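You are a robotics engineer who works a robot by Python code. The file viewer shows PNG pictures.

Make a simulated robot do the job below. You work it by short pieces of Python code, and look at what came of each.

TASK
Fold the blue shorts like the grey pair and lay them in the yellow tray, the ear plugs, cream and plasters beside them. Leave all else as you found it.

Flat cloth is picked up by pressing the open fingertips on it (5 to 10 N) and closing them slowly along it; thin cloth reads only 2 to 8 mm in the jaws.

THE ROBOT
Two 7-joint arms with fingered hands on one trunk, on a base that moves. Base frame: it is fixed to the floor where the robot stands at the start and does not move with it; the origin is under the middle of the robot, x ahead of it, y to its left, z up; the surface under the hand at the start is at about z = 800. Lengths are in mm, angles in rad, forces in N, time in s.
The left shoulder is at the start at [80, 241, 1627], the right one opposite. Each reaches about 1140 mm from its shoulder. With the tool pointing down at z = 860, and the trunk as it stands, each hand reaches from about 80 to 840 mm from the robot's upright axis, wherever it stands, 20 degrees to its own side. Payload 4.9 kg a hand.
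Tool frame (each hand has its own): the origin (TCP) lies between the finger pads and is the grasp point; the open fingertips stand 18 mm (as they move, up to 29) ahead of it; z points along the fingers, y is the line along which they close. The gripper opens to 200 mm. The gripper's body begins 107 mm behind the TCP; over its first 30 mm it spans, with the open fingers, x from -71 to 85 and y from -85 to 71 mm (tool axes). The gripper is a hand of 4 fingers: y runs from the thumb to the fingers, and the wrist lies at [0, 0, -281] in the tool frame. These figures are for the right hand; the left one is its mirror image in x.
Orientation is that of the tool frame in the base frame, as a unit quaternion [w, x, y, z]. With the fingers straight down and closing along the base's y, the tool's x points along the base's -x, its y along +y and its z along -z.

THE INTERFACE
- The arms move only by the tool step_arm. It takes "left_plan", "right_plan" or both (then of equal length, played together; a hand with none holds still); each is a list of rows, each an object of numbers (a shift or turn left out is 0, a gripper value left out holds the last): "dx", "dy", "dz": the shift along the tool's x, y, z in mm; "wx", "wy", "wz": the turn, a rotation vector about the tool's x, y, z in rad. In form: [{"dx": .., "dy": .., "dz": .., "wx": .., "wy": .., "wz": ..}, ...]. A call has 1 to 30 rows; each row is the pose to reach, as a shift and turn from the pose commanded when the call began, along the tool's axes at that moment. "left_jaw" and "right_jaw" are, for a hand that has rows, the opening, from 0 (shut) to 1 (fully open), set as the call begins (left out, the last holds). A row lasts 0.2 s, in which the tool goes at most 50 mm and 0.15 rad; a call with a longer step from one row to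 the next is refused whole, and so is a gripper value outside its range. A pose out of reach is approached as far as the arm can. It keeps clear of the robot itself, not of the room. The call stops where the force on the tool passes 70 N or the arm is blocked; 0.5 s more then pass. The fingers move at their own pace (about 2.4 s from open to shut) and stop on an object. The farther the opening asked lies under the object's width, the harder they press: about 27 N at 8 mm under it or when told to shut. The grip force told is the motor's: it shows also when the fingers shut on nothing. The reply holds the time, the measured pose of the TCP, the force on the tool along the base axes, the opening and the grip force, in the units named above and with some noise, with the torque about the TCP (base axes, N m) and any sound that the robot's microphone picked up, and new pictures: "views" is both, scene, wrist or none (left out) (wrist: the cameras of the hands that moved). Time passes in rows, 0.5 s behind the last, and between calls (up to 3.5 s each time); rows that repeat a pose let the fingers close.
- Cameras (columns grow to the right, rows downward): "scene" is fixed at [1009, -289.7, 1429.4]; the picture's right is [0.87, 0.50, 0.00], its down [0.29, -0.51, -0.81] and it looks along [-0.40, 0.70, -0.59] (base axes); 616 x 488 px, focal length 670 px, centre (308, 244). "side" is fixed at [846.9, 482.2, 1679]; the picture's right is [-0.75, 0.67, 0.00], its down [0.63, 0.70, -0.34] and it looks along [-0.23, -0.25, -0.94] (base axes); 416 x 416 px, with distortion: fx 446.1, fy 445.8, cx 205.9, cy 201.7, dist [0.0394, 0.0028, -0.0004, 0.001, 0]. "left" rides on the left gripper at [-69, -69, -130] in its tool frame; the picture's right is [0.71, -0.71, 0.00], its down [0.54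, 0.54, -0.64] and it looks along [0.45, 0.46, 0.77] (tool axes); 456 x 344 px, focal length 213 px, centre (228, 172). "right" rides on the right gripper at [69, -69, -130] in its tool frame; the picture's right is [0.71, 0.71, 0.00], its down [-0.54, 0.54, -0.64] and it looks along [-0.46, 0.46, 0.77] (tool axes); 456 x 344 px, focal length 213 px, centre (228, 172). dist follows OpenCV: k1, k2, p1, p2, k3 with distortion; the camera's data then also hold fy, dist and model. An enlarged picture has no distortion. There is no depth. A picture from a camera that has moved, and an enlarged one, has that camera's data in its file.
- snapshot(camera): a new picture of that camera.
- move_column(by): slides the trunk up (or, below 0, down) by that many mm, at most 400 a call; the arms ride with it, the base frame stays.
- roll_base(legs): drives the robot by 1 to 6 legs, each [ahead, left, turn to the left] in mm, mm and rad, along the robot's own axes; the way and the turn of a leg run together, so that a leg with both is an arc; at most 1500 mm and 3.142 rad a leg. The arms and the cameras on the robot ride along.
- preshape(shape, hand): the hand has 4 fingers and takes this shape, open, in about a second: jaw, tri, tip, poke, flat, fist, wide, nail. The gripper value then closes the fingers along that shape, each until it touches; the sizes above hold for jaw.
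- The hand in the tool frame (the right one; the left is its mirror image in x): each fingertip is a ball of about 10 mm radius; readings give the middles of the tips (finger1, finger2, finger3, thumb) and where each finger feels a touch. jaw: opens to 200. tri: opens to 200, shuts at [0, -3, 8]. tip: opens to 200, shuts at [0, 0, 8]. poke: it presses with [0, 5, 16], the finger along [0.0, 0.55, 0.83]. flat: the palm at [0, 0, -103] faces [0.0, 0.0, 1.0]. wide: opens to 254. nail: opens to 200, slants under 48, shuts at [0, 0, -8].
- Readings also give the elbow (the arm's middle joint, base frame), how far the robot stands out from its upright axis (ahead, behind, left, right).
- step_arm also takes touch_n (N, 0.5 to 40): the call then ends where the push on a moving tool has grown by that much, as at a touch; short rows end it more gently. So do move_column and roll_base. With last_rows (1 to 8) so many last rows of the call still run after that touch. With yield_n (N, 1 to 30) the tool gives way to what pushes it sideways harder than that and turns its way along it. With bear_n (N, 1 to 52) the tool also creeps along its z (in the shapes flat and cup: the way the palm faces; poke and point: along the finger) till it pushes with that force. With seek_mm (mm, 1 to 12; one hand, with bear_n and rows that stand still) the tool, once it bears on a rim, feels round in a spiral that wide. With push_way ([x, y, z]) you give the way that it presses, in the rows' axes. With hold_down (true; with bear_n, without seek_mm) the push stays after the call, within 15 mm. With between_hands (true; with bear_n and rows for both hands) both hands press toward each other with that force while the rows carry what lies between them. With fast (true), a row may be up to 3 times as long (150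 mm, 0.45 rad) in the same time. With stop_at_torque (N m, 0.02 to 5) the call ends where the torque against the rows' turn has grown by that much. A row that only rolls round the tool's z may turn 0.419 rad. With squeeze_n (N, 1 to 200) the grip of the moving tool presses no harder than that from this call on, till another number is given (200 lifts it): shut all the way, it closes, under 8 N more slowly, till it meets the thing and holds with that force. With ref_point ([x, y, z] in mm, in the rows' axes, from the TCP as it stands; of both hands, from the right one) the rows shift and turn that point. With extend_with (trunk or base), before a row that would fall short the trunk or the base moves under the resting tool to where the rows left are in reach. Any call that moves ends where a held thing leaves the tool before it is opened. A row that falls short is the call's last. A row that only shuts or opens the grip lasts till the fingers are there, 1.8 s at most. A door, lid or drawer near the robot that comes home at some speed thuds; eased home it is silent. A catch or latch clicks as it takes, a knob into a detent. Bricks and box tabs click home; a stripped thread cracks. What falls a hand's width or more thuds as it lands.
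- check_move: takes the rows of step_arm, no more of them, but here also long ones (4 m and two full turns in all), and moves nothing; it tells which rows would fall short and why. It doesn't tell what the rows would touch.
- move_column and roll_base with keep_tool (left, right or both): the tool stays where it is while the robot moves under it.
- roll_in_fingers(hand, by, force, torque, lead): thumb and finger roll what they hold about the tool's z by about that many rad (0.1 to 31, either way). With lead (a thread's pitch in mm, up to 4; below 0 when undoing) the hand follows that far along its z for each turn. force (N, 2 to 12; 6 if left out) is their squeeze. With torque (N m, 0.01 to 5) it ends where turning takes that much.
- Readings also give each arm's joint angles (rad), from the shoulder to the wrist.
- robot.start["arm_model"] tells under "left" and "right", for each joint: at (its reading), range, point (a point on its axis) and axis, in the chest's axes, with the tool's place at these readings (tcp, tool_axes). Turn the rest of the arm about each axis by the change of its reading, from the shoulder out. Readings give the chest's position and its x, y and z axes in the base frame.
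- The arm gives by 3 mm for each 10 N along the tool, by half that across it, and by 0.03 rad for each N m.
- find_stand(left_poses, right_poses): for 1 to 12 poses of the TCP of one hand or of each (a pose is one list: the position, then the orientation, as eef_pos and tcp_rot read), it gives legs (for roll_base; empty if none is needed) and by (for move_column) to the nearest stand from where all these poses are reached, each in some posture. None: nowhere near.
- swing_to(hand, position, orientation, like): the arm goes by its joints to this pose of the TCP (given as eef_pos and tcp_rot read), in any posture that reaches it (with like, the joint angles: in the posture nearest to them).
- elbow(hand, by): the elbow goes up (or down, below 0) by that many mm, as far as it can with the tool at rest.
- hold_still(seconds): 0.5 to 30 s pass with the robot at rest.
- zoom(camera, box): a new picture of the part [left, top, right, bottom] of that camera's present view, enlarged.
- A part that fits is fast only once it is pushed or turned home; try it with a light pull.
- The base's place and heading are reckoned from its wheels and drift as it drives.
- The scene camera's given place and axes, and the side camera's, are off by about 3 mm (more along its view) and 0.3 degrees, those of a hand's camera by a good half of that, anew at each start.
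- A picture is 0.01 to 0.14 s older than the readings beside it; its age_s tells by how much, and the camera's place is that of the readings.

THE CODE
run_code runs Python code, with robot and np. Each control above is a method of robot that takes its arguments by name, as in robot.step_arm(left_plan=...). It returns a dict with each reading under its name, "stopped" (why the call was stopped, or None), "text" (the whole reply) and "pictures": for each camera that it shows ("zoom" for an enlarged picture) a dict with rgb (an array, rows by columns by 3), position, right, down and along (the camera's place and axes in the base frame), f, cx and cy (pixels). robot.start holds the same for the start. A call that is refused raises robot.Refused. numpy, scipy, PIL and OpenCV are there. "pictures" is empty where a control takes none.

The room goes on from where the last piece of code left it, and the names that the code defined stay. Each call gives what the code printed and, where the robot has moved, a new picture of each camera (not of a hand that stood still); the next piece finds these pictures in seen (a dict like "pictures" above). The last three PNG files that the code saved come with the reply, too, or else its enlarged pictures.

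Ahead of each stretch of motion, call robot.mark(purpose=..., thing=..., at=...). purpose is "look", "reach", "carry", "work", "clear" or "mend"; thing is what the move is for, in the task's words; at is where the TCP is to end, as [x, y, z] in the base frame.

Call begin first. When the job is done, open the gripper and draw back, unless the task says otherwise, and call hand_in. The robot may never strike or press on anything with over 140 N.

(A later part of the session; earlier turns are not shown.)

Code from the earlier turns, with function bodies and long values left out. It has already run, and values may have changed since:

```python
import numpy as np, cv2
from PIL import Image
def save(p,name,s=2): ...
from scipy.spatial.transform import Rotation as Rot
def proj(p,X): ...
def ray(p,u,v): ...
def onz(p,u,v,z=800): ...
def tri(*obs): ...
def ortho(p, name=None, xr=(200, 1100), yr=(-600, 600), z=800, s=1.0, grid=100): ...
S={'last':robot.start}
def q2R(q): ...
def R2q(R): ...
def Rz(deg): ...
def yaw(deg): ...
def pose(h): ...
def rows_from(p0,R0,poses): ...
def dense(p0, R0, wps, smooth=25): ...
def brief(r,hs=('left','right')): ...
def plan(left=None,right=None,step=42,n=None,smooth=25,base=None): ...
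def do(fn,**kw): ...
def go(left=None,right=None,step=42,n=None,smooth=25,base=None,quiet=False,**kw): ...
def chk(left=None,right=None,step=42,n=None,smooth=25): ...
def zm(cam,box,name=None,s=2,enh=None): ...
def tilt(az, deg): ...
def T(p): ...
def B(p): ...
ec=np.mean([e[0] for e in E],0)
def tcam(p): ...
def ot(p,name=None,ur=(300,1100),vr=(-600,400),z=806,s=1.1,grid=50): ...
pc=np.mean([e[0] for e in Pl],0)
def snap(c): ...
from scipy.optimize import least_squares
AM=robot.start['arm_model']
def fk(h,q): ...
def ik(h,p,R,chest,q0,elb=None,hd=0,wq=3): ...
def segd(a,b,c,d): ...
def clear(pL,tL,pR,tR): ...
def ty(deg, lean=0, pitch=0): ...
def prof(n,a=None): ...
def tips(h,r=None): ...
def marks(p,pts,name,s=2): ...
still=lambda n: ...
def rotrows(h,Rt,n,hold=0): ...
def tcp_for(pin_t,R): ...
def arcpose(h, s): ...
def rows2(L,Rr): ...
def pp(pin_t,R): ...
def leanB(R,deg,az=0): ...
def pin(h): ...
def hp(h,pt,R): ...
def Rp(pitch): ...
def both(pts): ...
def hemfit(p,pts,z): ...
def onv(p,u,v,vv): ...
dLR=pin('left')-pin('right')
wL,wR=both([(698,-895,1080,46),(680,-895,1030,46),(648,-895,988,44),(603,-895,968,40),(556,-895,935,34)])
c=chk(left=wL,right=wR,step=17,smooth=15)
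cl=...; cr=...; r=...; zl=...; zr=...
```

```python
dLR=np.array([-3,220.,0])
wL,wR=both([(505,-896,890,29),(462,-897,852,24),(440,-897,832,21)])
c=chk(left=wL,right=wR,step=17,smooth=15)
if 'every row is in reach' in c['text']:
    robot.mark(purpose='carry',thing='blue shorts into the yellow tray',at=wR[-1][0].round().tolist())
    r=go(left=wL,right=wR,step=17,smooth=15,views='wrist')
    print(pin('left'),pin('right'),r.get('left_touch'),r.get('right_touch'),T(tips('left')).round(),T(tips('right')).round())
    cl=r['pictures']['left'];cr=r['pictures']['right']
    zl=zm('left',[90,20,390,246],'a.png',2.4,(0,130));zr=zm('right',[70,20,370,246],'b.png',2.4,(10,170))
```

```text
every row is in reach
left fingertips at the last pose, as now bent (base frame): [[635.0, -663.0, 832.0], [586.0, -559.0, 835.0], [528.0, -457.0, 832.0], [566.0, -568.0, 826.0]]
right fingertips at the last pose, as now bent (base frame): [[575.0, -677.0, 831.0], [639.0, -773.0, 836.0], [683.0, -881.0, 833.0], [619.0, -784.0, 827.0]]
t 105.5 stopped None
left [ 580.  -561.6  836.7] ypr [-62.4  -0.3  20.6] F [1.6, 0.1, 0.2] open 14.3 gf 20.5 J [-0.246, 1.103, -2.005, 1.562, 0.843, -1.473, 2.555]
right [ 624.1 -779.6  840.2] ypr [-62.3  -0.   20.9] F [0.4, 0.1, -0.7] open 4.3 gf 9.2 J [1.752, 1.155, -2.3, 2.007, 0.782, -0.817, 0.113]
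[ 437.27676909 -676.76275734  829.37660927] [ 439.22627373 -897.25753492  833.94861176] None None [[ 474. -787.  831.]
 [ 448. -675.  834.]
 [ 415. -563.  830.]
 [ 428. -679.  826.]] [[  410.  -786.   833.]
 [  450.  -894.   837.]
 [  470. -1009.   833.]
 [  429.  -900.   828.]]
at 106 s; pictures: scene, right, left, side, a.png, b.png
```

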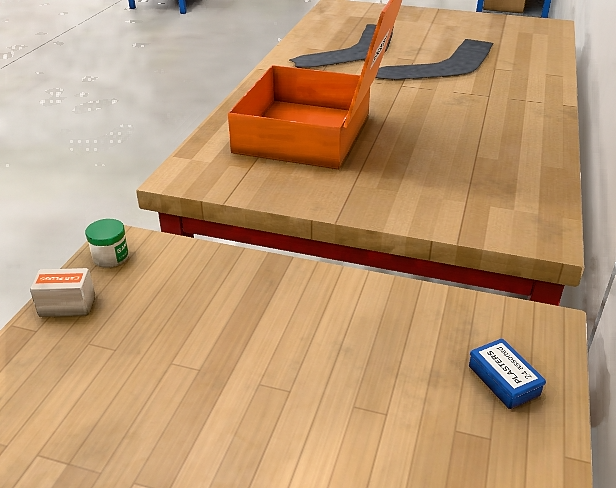

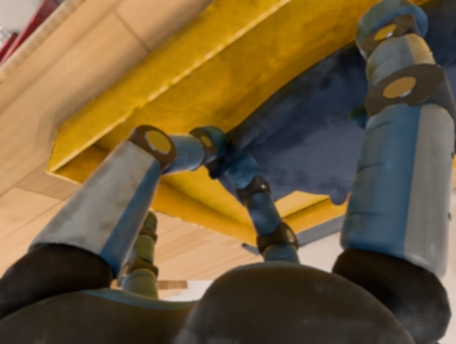

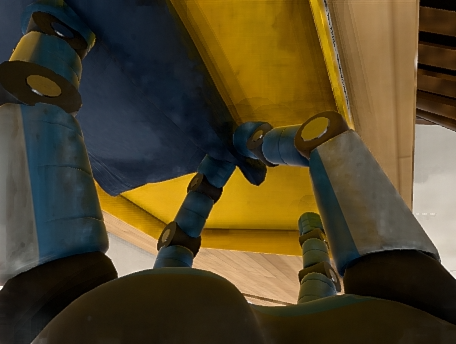

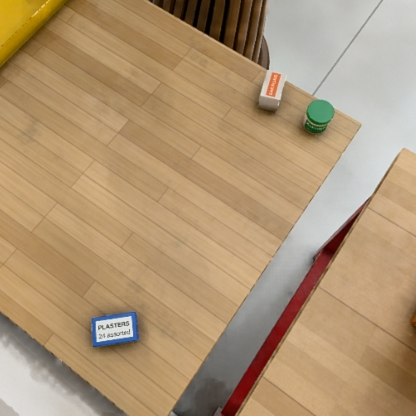

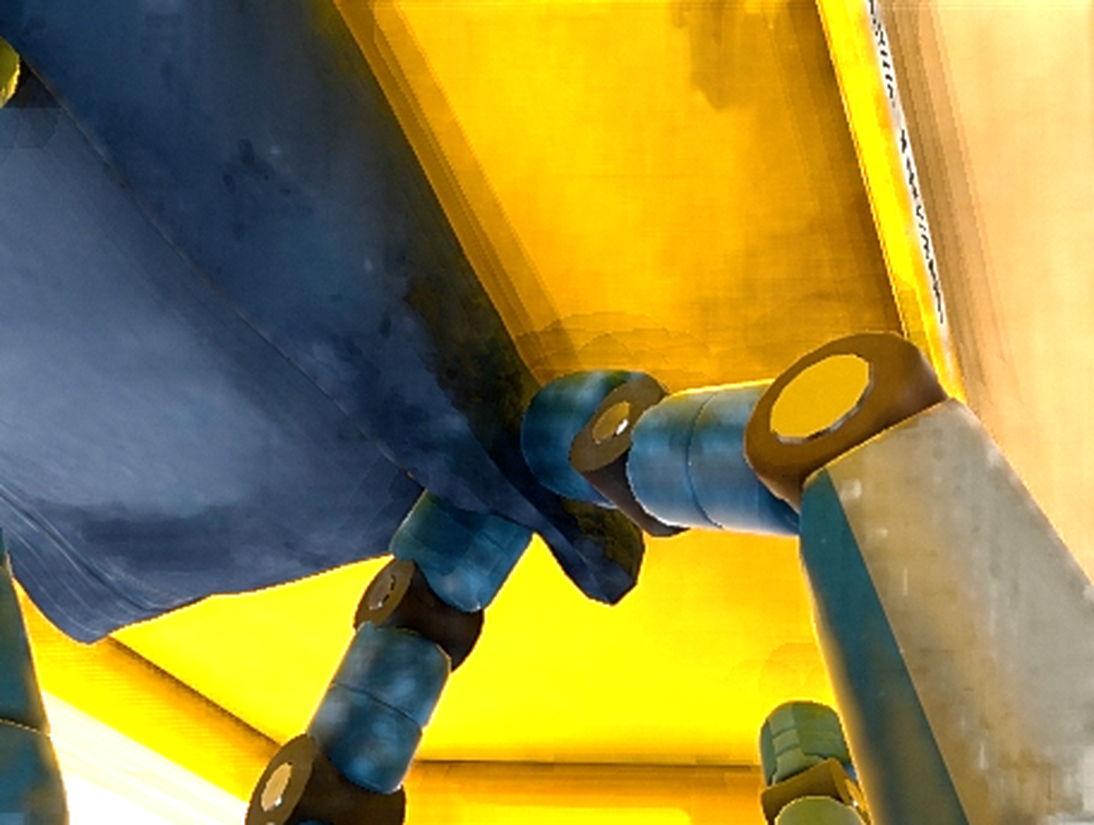

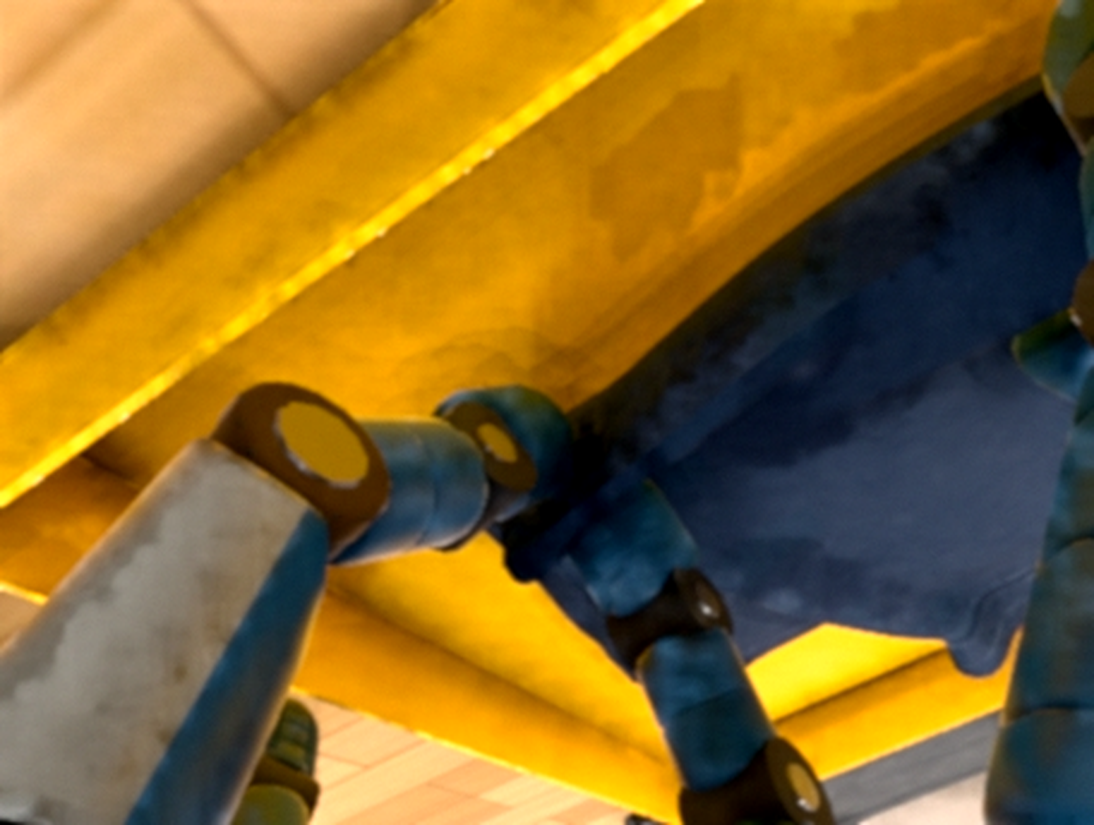

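```python
pts=[(440,-897,834,16),(439,-897,836,11),(432,-897,838,7),(423,-897,841,4),(415,-897,846,1),(410,-897,858,0),(410,-897,880,0),(415,-895,910,0),(425,-890,945,0),(438,-883,980,0),(448,-878,1005,0),(452,-875,1015,0)]
Ls,Rs=both(pts)
c=robot.check_move(**rows2(Ls,Rs));print(c['text'])
if 'every row is in reach' in c['text']:
    robot.mark(purpose='clear',thing='blue shorts',at=Rs[-1][0].round().tolist())
    r=do(robot.step_arm,**rows2(Ls,Rs),left_jaw=0.12,right_jaw=0.12,views='wrist');brief(r)
    cl=r['pictures']['left'];cr=r['pictures']['right']
    zl=zm('left',[0,0,330,249],'a.png',2.4,(0,150));zr=zm('right',[110,0,410,226],'b.png',2.4,(10,170))
    im=np.concatenate([ot(cl,None,ur=(340,760),vr=(-1020,-600),z=822,s=1.6),ot(cr,None,ur=(340,760),vr=(-1020,-600),z=822,s=1.6)],1);Image.fromarray(im).save('c.png')
```

```text
every row is in reach
left fingertips at the last pose, as now bent (base frame): [[642.0, -640.0, 1015.0], [592.0, -536.0, 1016.0], [534.0, -434.0, 1015.0], [572.0, -546.0, 1016.0]]
right fingertips at the last pose, as now bent (base frame): [[582.0, -652.0, 1012.0], [645.0, -749.0, 1012.0], [690.0, -856.0, 1013.0], [625.0, -759.0, 1012.0]]
t 108.5 stopped None
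left [ 586.1 -535.8 1020. ] ypr [-62.5   0.3   0.2] F [-0.1, 0.7, 0.0] open 22.7 gf 0.1 J [0.058, 1.279, -1.785, 1.901, 1.22, -1.478, 2.37]
right [ 633.3 -755.1 1019.7] ypr [-62.2  -0.1   0.1] F [-0.8, 1.0, 0.5] open 24.3 gf 0.1 J [1.459, 1.375, -1.962, 2.231, 1.166, -1.393, 0.361]
at 109 s; pictures: scene, right, left, side, a.png, b.png, c.png
```

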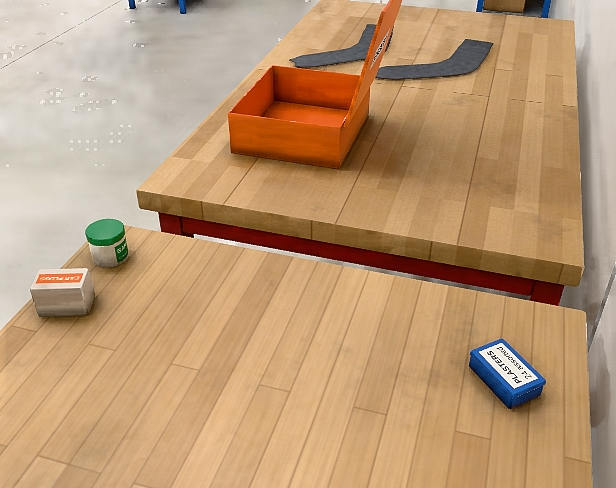

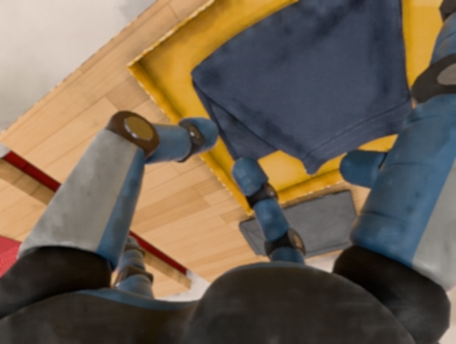

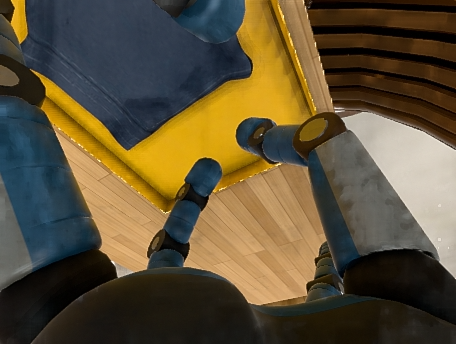

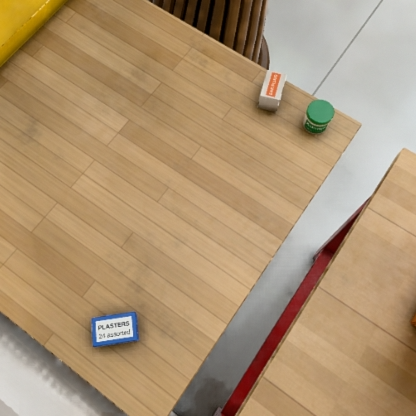

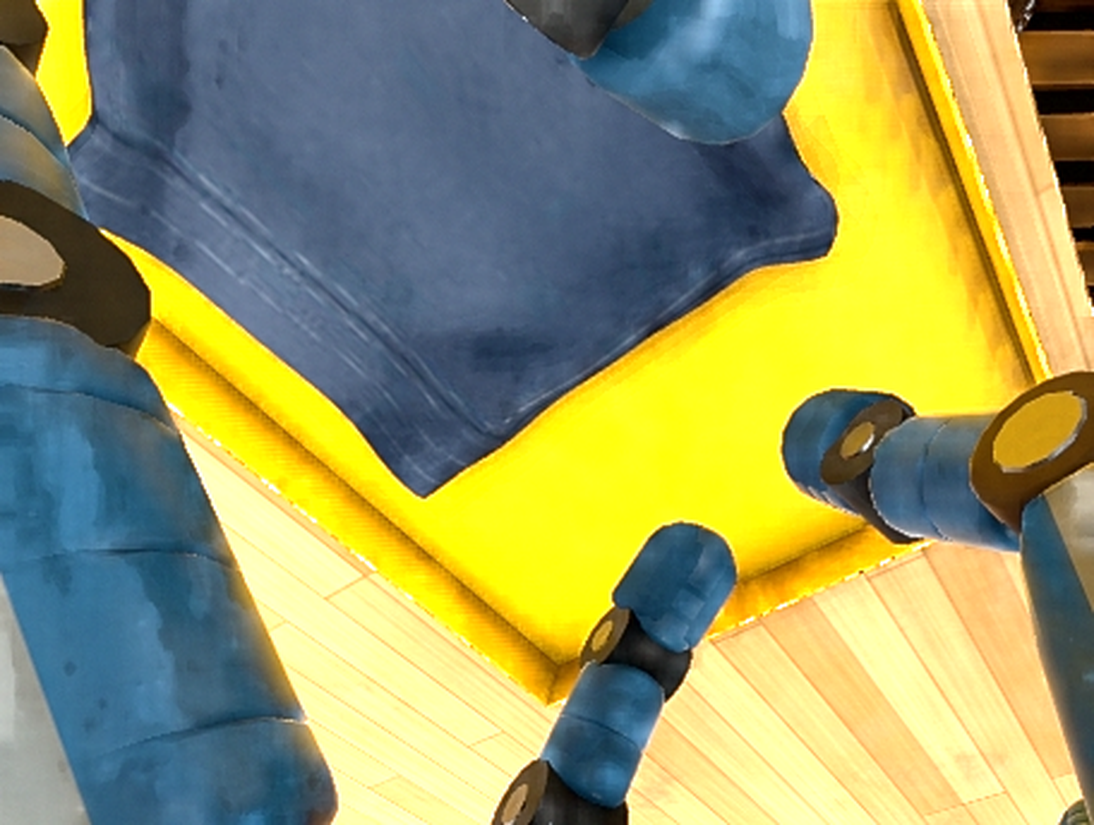

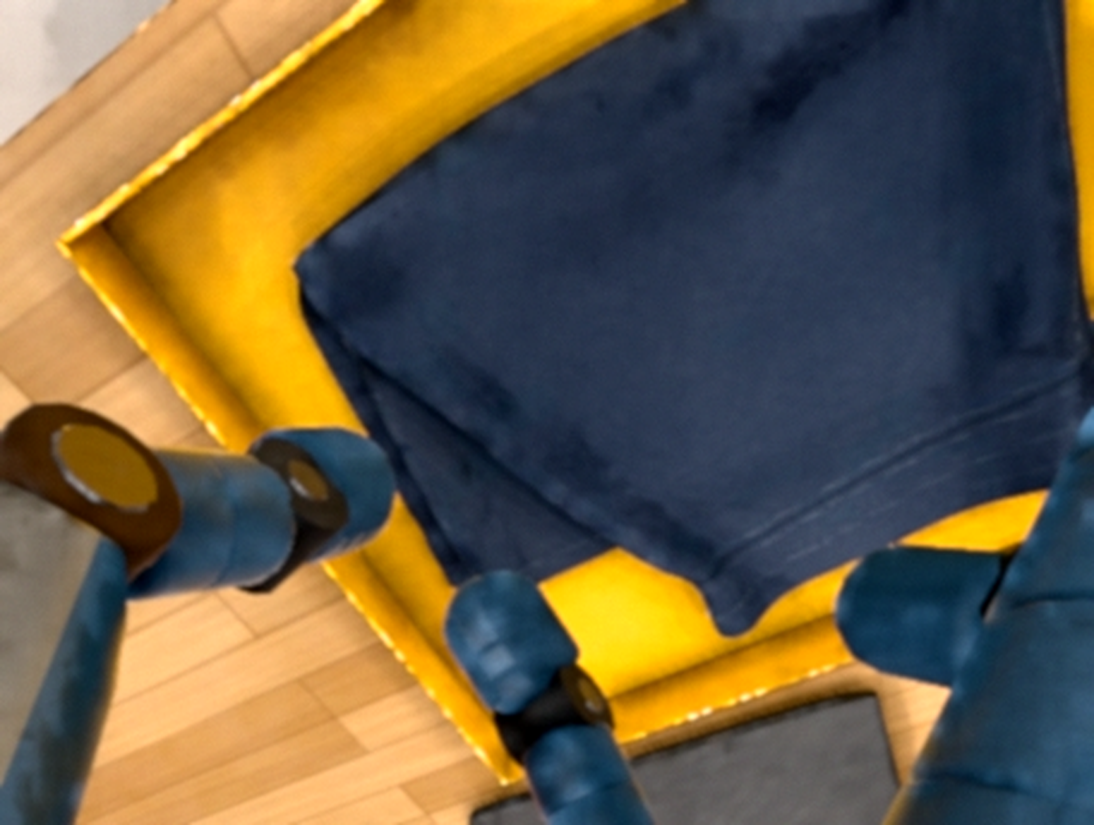

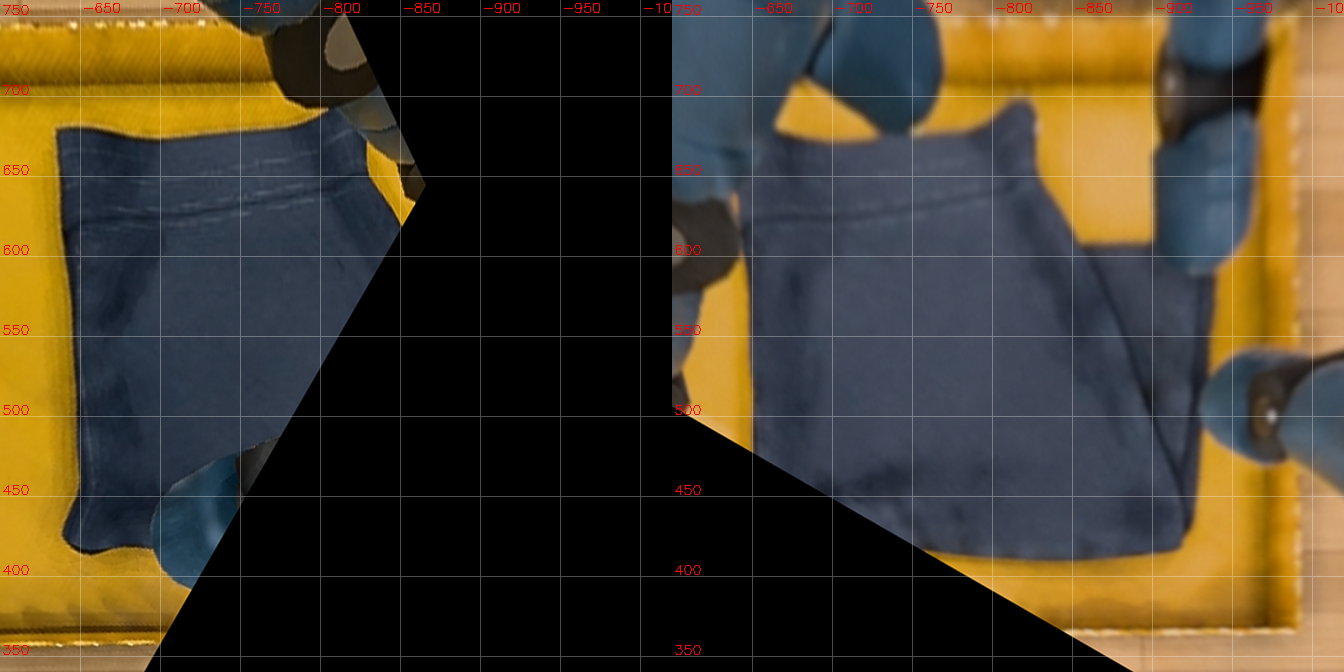

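```python
V3L,V3R=cl,cr;Z3L,Z3R=zl,zr
print('tray far-left',T(onz(zl,548/2.4,705/2.4,840)).round(),'near-right',T(onz(zr,60/2.4,243/2.4,840)).round())
robot.mark(purpose='reach',thing='ear plugs',at=B([387,74,838]).round().tolist())
r=do(robot.preshape,shape='jaw',hand='left')
EP=T(ec);print(EP)
wL=[(B([470,-330,1020]),ty(-35)),(B([400,40,985]),ty(12)),(B([EP[0],EP[1],930]),ty(18.4))]
c=chk(left=wL,smooth=70)
if 'every row is in reach' in c['text']:
    r=go(left=wL,smooth=70,left_jaw=0.5,squeeze_n=200,views='wrist')
    print(T(tips('left')).round(),T(r['left_elbow']))
    cl=r['pictures']['left']
    ot(cl,'a.png',ur=(300,480),vr=(-20,250),z=854,s=4,grid=20)
    marks(snap('scene'),tips('left'),'b.png')
```

```text
tray far-left [ 720. -477.  840.] near-right [ 365. -982.  840.]
[387.18705378  74.32171039 855.5       ]
left hand would fall short: row 11, 12, 13, 14, 15, 16, 17, 18, 19, 20, 21 (row 11: joint 4 at its end (1 is at the shoulder); short by 10.0 mm and 0.017 rad; another posture of the arm reaches the last pose; with extend_with the robot looks for a place from which the rows are in reach)
left fingertips at the last pose, as now bent (base frame): [[455.0, 213.0, 922.0], [304.0, 247.0, 921.0], [265.0, 97.0, 922.0], [417.0, 62.0, 921.0]]
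at 109 s; pictures: scene, left, side
```

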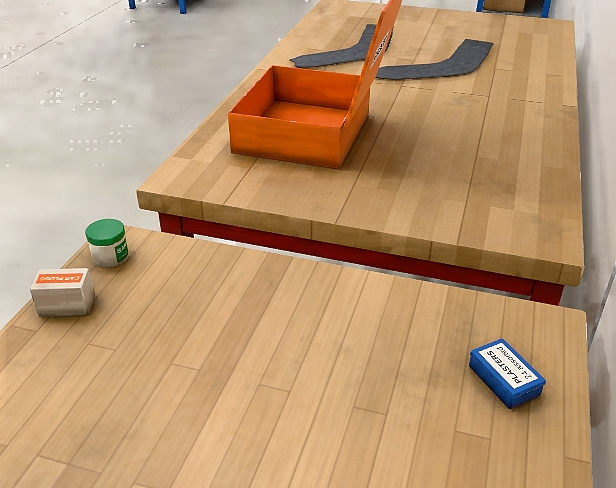

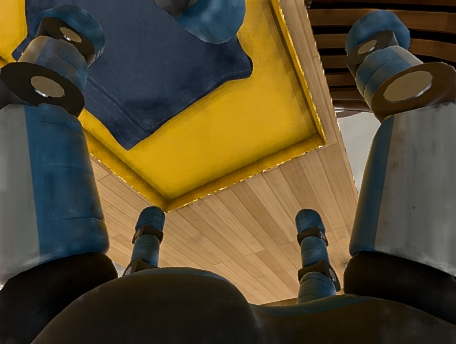

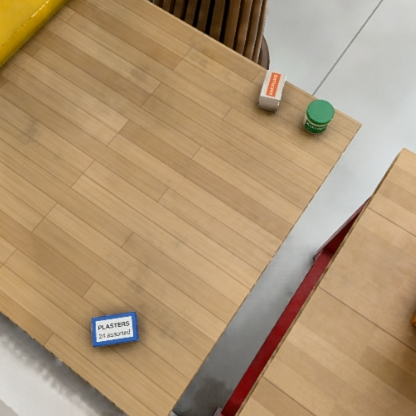

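```python
wL=[(B([540,-400,985]),ty(-48)),(B([540,-140,950]),ty(-15)),(B([EP[0]+20,EP[1]-15,935]),ty(16)),(B([EP[0],EP[1],915]),ty(18.4))]
c=chk(left=wL,smooth=70)
if 'every row is in reach' in c['text']:
    robot.mark(purpose='reach',thing='ear plugs',at=B([387,74,838]).round().tolist())
    r=go(left=wL,smooth=70,left_jaw=0.5,squeeze_n=200,views='wrist')
    print(T(tips('left')).round(),T(r['left_elbow']))
    cl=r['pictures']['left']
    ot(cl,'a.png',ur=(300,480),vr=(-20,250),z=853,s=4,grid=20)
    marks(snap('scene'),tips('left'),'b.png')
```

```text
left hand would fall short: row 21, 22 (row 21: joint 1, 3 at its end (1 is at the shoulder); short by 9.0 mm and 0.017 rad; another posture of the arm reaches the last pose; with extend_with the robot looks for a place from which the rows are in reach)
left fingertips at the last pose, as now bent (base frame): [[454.0, 212.0, 907.0], [304.0, 248.0, 906.0], [266.0, 98.0, 907.0], [418.0, 60.0, 906.0]]
at 110 s; pictures: scene, left, side
```

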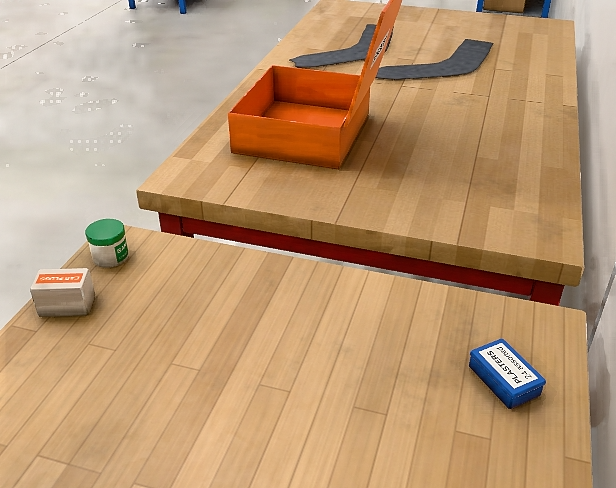

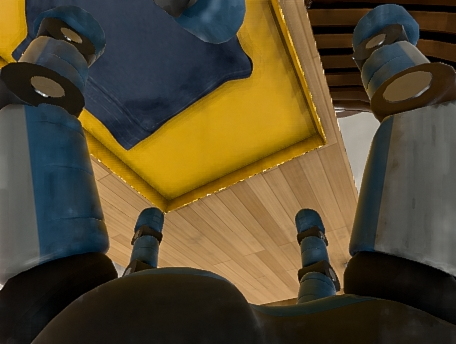

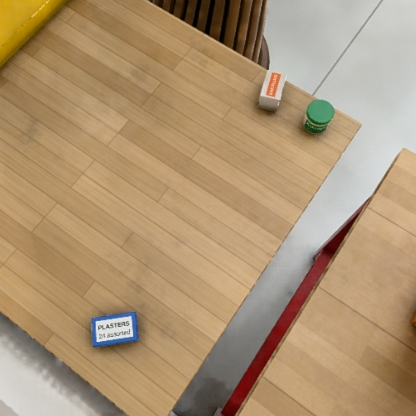

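```python
chest=np.array(S['last']['chest position'])
pE=B([EP[0],EP[1],945])
for q0 in([1.4,0.3,-0.5,2.2,0.3,-1.9,1.9],[1.6,0.6,-1.0,2.2,0.6,-1.8,1.9]):
    q,pts,e=ik('left',pE,ty(18.4),chest,np.array(q0));print(q.round(2),T(pts[3]).round(),round(e,1))
    for nm,pp_,Rr_ in[('grasp',B([EP[0],EP[1],838]),ty(18.4)),('jar',B([388,190,840]),ty(45)),('tray',B([530,-565,845]),ty(-90))]:
        q2,pts2,e2=ik('left',pp_,Rr_,chest,q);print('  ',nm,q2.round(2),T(pts2[3]).round(),round(e2,1))
```

```text
[ 1.87 -0.36 -0.55  2.37 -0.21 -2.01  0.67] [ 244. -299. 1064.] 14.6
   grasp [ 1.87 -0.4  -0.49  2.15 -0.19 -1.79  0.66] [ 243. -312. 1068.] 0.0
   jar [ 1.87 -0.11 -0.48  1.95 -0.06 -1.85  1.17] [ 234. -188. 1046.] 0.0
   tray [ 1.34 -0.53 -1.56  1.72 -0.54 -1.7   0.37] [ 151. -397. 1110.] 0.0
[ 1.87 -0.36 -0.55  2.37 -0.21 -2.01  0.67] [ 244. -299. 1064.] 14.6
   grasp [ 1.87 -0.4  -0.49  2.15 -0.19 -1.79  0.66] [ 243. -312. 1068.] 0.0
   jar [ 1.87 -0.11 -0.48  1.95 -0.06 -1.85  1.17] [ 234. -188. 1046.] 0.0
   tray [ 1.34 -0.53 -1.56  1.72 -0.54 -1.7   0.37] [ 151. -397. 1110.] 0.0
at 110 s; pictures: none, as the robot has not moved
```

```python
def ik3(h,p,R,chest,q0,j3,hd=0):
    Rc=Rz(hd);pl=Rc.inv().apply(np.asarray(p,float)-chest);Rl=Rc.inv()*R
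    lo,hi=np.array(AM[h]['range']).T
    def f(q):
        pts,t,M=fk(h,q)
        return np.concatenate([t-pl,300*(Rot.from_matrix(M)*Rl.inv()).as_rotvec(),[30*(q[2]-j3)]])
    s=least_squares(f,np.clip(q0,lo+1e-3,hi-1e-3),bounds=(lo,hi));pts,t,M=fk(h,s.x)
    return s.x,Rc.apply(pts)+chest,np.linalg.norm(s.fun[:6])
for j3 in(0,-0.3,-0.6,-0.9):
    for j2 in(0.3,):
        q,pts,e=ik3('left',pE,ty(18.4),chest,np.array([1.3,j2,j3,2.2,0.2,-1.9,1.7]),j3);print(j3,q.round(2),T(pts[3]).round(),round(e,1))
for j3 in(0.5,1.0,1.5):
    q,pts,e=ik3('left',pE,ty(18.4),chest,np.array([1.6,-0.4,j3,2.2,0.2,-1.9,1.7]),j3);print(j3,q.round(2),T(pts[3]).round(),round(e,1))
for el in([20,120,1190],[60,20,1100],[120,220,1300]):
    q,pts,e=ik('left',pE,ty(18.4),chest,np.array([1.8,0.6,-1.2,2.2,0.6,-1.8,1.9]),B(el),wq=0);print(el,q.round(2),T(pts[3]).round(),round(e,1))
```

```text
0 [ 1.2  -0.31 -0.01  2.37 -0.01 -2.01  0.92] [ 159. -256. 1056.] 19.8
-0.3 [ 1.87 -0.36 -0.54  2.37 -0.21 -2.01  0.66] [ 244. -299. 1064.] 14.6
-0.6 [ 1.87 -0.36 -0.55  2.37 -0.21 -2.01  0.67] [ 244. -299. 1064.] 14.6
-0.9 [ 1.87 -0.36 -0.55  2.37 -0.22 -2.01  0.67] [ 245. -299. 1064.] 14.6
0.5 [ 0.12 -0.45  0.81  2.36  0.35 -2.01  1.39] [  49. -127. 1079.] 4.8
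1.0 [-0.39 -0.82  1.    2.36  0.68 -1.78  1.85] [ -22.   32. 1172.] 0.0
1.5 [-0.39 -0.81  1.    2.35  0.68 -1.79  1.85] [ -20.   31. 1170.] 2.0
[20, 120, 1190] [ 1.87  1.74 -2.57  2.35  0.87 -0.8   2.8 ] [ 201.  272. 1536.] 4.1
[60, 20, 1100] [ 1.87  1.74 -2.57  2.35  0.87 -0.8   2.8 ] [ 201.  272. 1536.] 4.1
[120, 220, 1300] [ 1.87  1.74 -2.57  2.35  0.87 -0.8   2.8 ] [ 201.  272. 1536.] 4.1
at 110 s; pictures: none, as the robot has not moved
```

```python
robot.mark(purpose='reach',thing='ear plugs and plasters',at=B([387,74,838]).round().tolist())
r=do(robot.preshape,shape='jaw',hand='right')
d=B([0,210,0])
r=do(robot.roll_base,legs=[[float(d[0]),float(d[1]),0.0]]);brief(r)
print(T(r['chest position']),r['robot x, y, heading'],T(r['left_eef_pos']),T(r['right_eef_pos']))
PP=T(pc);print(PP)
wL=[(B([700,-150,990]),ty(-60)),(B([PP[0]-30,PP[1]-25,935]),ty(-47)),(B([PP[0],PP[1],897]),ty(-46))]
wR=[(B([480,-400,990]),ty(-45)),(B([440,-60,960]),ty(5)),(B([EP[0],EP[1],930]),ty(18.4)),(B([EP[0],EP[1],910]),ty(18.4))]
c=chk(left=wL,right=wR,smooth=50)
```

```text
t 112.7 stopped None
left [ 539.1 -337.1 1019.4] ypr [-62.7   0.2   0.3] F [0.5, 0.0, 0.1] open 199.8 gf 0.1 J [0.058, 1.279, -1.785, 1.899, 1.22, -1.477, 2.37]
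right [ 586.  -556.1 1020.5] ypr [-62.3  -0.1   0.1] F [0.0, -0.3, 0.2] open 199.8 gf 0.1 J [1.459, 1.375, -1.962, 2.229, 1.166, -1.393, 0.361]
[  85.15333676 -186.17550655 1493.6       ] [119.1, -158.6, 0.001] [ 451.80051715 -447.37178353 1019.4       ] [ 449.40676851 -671.32463564 1020.5       ]
[982.07340423 114.49608871 832.975     ]
every row is in reach
left fingertips at the last pose, as now bent (base frame): [[1025.0, 267.0, 890.0], [993.0, 419.0, 890.0], [841.0, 388.0, 890.0], [873.0, 236.0, 889.0]]
right fingertips at the last pose, as now bent (base frame): [[267.0, 100.0, 900.0], [305.0, 251.0, 900.0], [456.0, 213.0, 900.0], [418.0, 62.0, 901.0]]
at 113 s; pictures: scene, right, left, side
```

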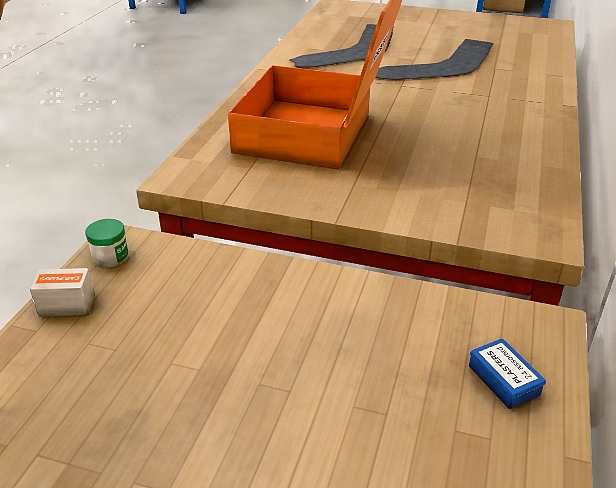

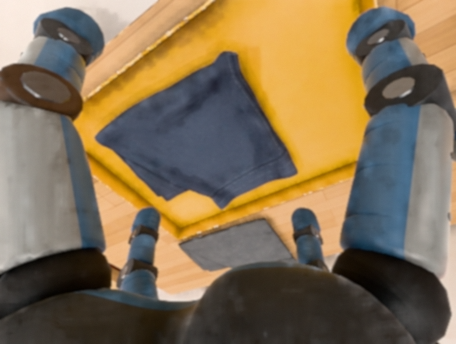

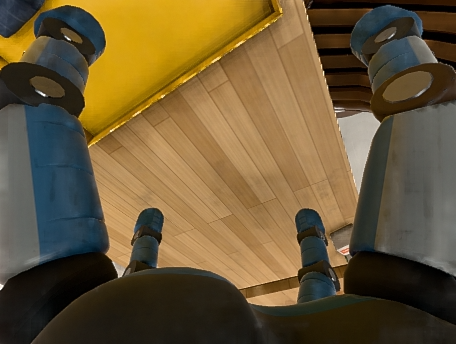

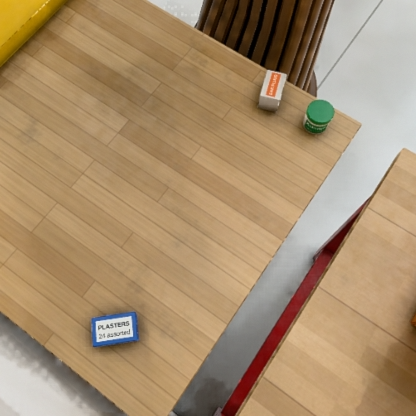

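```python
z4=zm('right',[85,40,315,214],'a.png',2.4,(10,200))
ot(z4,'b.png',ur=(340,760),vr=(-1020,-560),z=822,s=2);
z5=zm('right',[190,40,290,116],'c.png',2.2,(10,200))
```

```text
at 113 s; pictures: a.png, b.png, c.png
```

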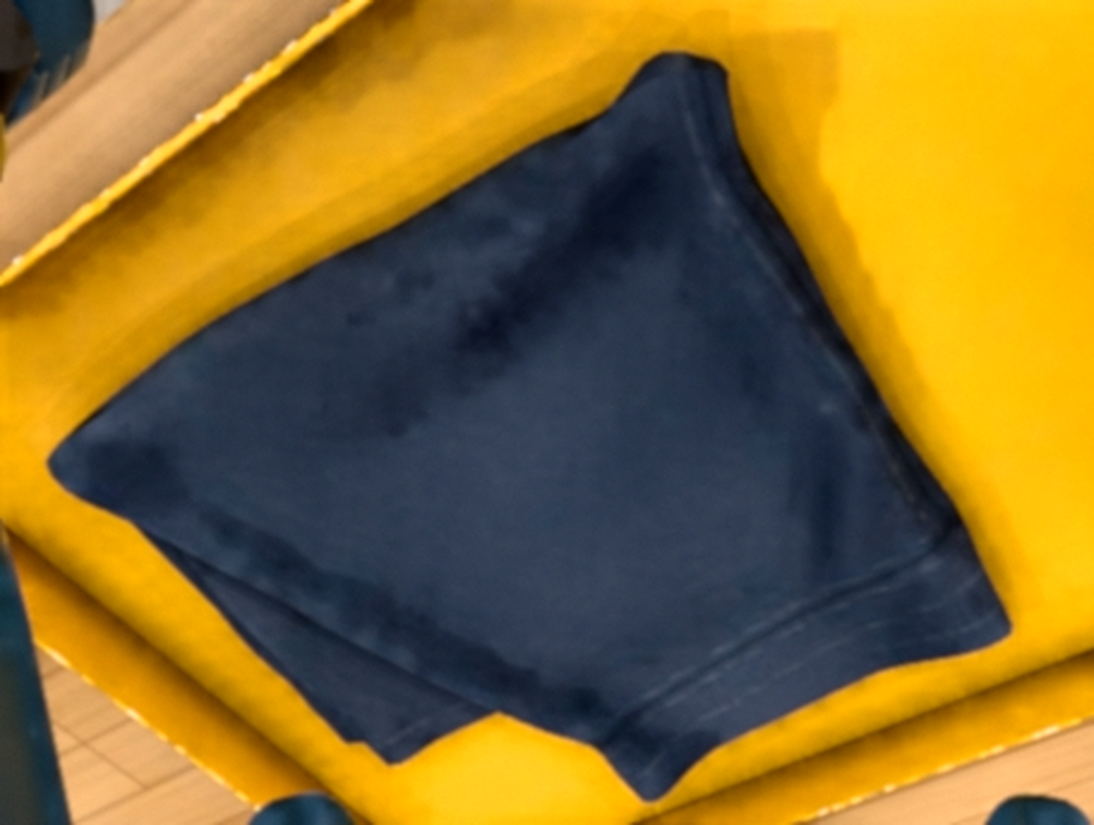

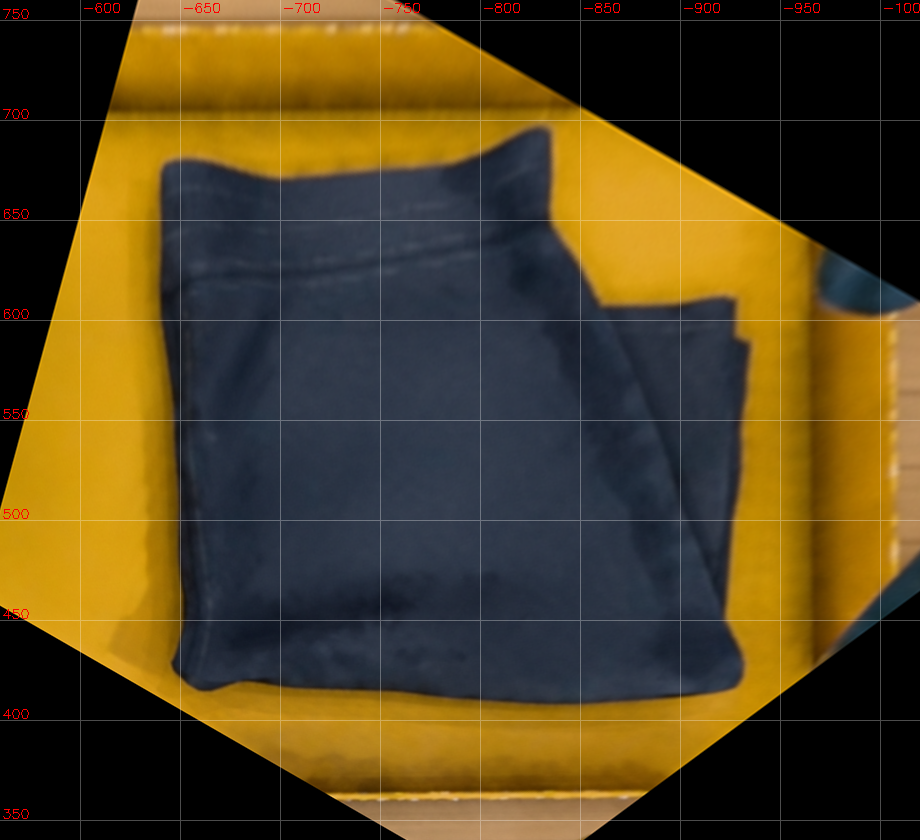

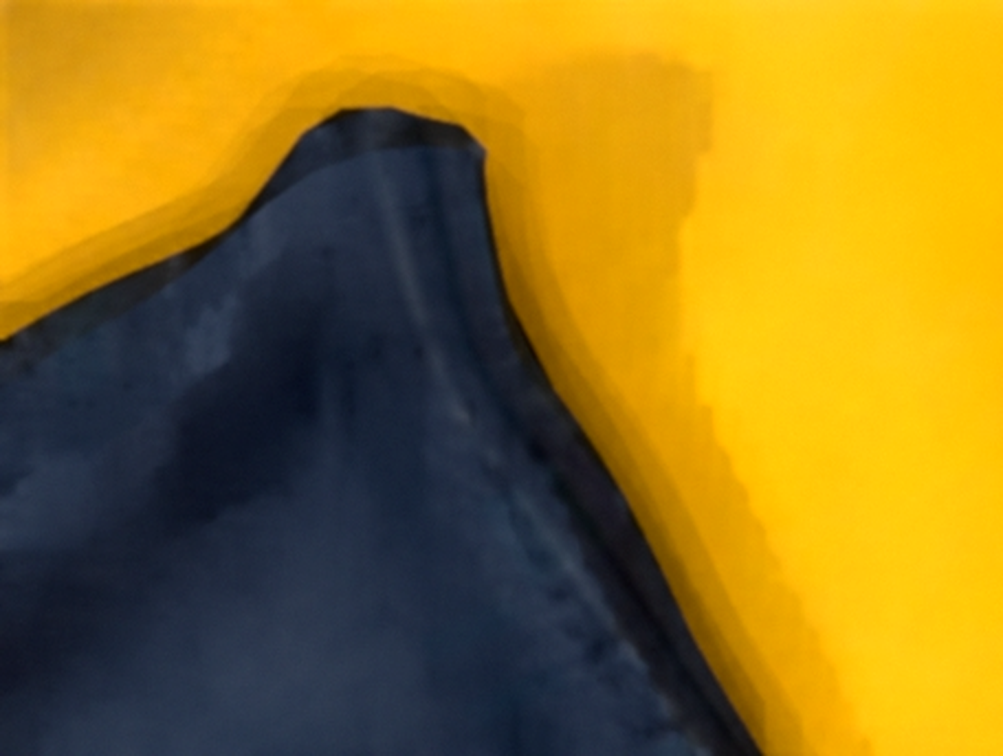

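```python
robot.mark(purpose='reach',thing='ear plugs and plasters',at=B([EP[0],EP[1],838]).round().tolist())
r=go(left=wL,right=wR,smooth=50,left_jaw=0.54,right_jaw=0.48,squeeze_n=200,views='wrist')
print(T(tips('left')).round(),T(tips('right')).round(),T(r['left_elbow']),T(r['right_elbow']))
cl=r['pictures']['left'];cr=r['pictures']['right']
zr=zm('right',[130,30,330,181]);zl=zm('left',[130,30,330,181])
im=np.concatenate([ot(cr,None,ur=(320,460),vr=(0,150),z=852,s=4,grid=10),ot(cl,None,ur=(910,1050),vr=(40,190),z=830,s=4,grid=10)],1);Image.fromarray(im).save('a.png')
marks(snap('scene'),np.r_[tips('left'),tips('right')],'b.png')
```

```text
t 118.1 stopped None
left [933.  325.7 897.8] ypr [-33.4   0.3   0. ] F [-0.8, 0.1, 0.4] open 107.8 gf 0.1 J [0.71, 1.253, -1.817, 0.775, 1.506, -1.175, 1.108]
right [362.3 154.6 908.4] ypr [31.  -0.1 -0.1] F [-0.9, 0.2, -0.2] open 97.0 gf 0.1 J [-0.403, 1.054, -1.756, 1.632, 1.033, -1.443, 0.007]
[[1025.   68.  890.]
 [1027.  157.  889.]
 [ 937.  158.  890.]
 [ 936.   69.  890.]] [[333.  52. 901.]
 [369. 125. 899.]
 [442.  89. 901.]
 [406.  16. 901.]] [ 601.18585467  193.66979151 1345.5       ] [ 477.4854669  -327.48544838 1266.8       ]
at 118 s; pictures: scene, right, left, side, a.png, b.png
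```

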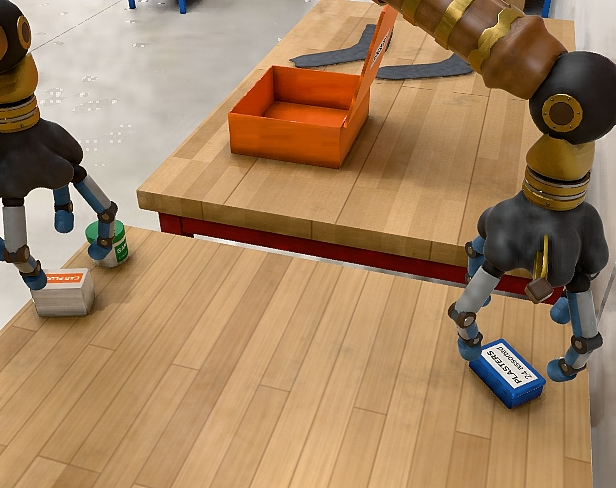

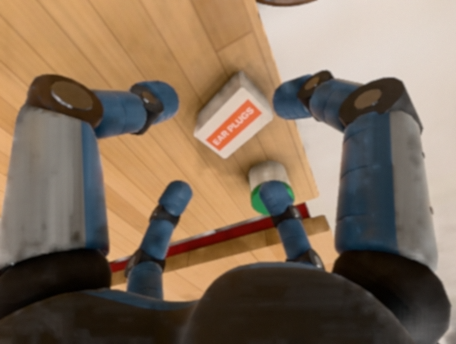

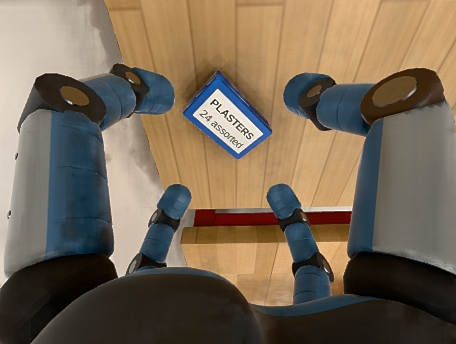

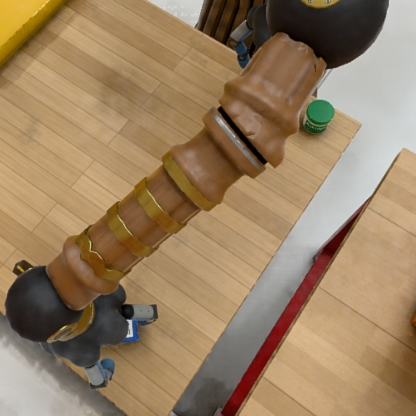

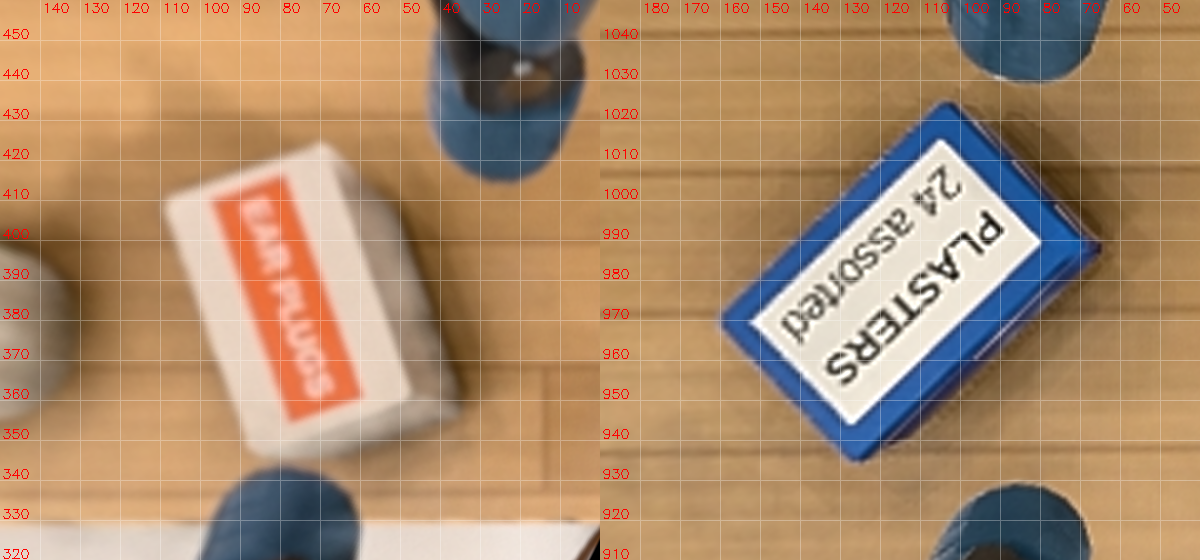

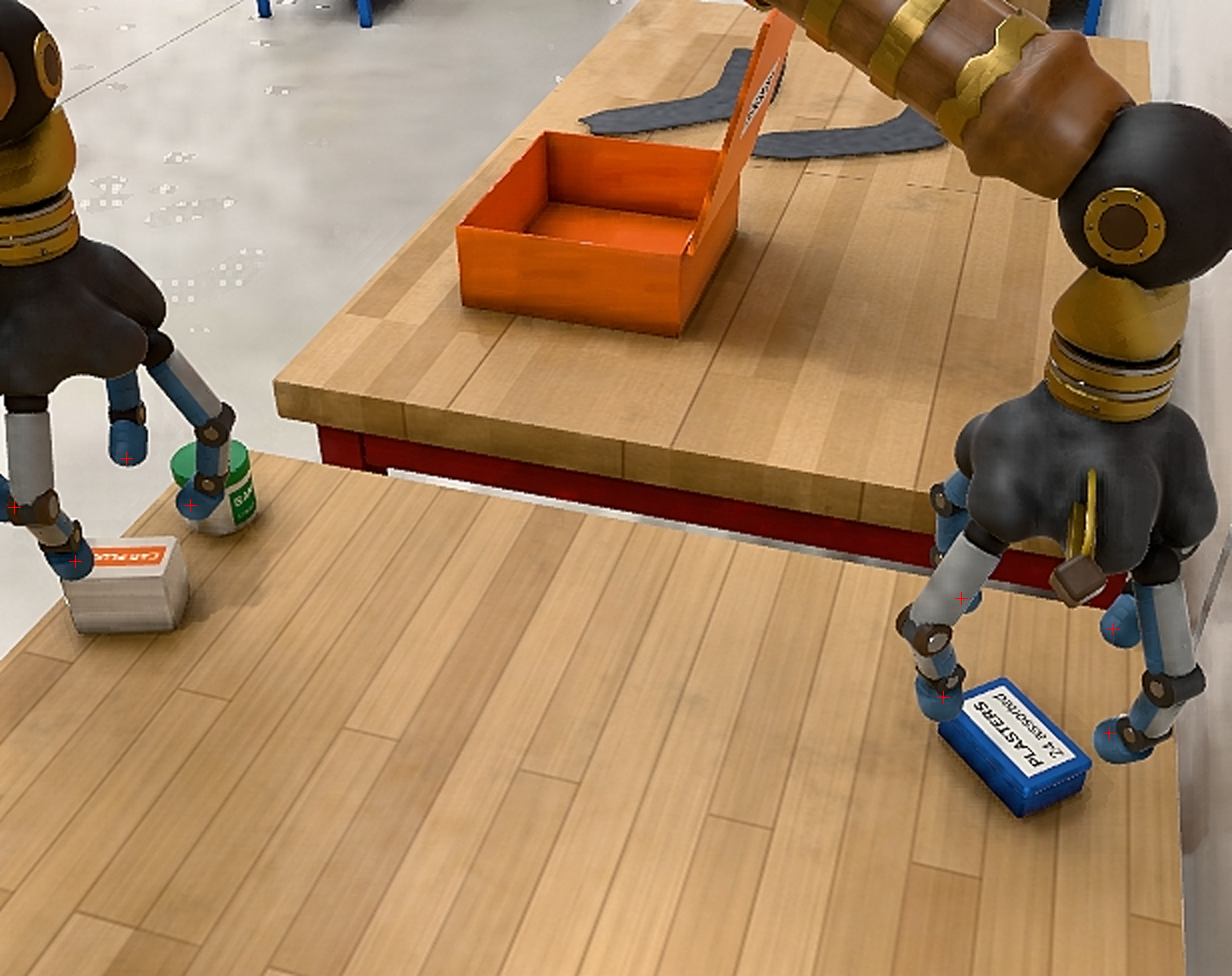

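```python
robot.mark(purpose='reach',thing='ear plugs and plasters',at=B([385.5,76,836]).round().tolist())
r=do(robot.move_column,by=-55)
r=go(left=[(B([980,115.5,825]),ty(-45.5))],right=[(B([385.5,76,836]),ty(18.4))],n=3,views='wrist')
print(T(tips('left')).round(),T(tips('right')).round(),r.get('left_touch'),r.get('right_touch'))
```

```text
t 120.5 stopped None
left [930.8 324.6 838.2] ypr [-32.5  -0.6  -2.5] F [2.2, -4.8, 25.3] open 108.5 gf 0.0 J [0.682, 1.23, -1.784, 0.679, 1.553, -1.187, 1.035]
right [360.8 158.9 836.9] ypr [31.  -0.1 -0.1] F [0.4, -0.7, -0.4] open 97.0 gf 0.1 J [-0.422, 1.035, -1.765, 1.58, 1.021, -1.412, -0.012]
[[1024.   67.  831.]
 [1024.  156.  827.]
 [ 934.  157.  830.]
 [ 935.   67.  834.]] [[332.  57. 830.]
 [369. 130. 828.]
 [442.  94. 829.]
 [406.  21. 830.]] [None, None, None, [-0.6, -58.6, 12.1]] None
at 120 s; pictures: scene, right, left, side
```

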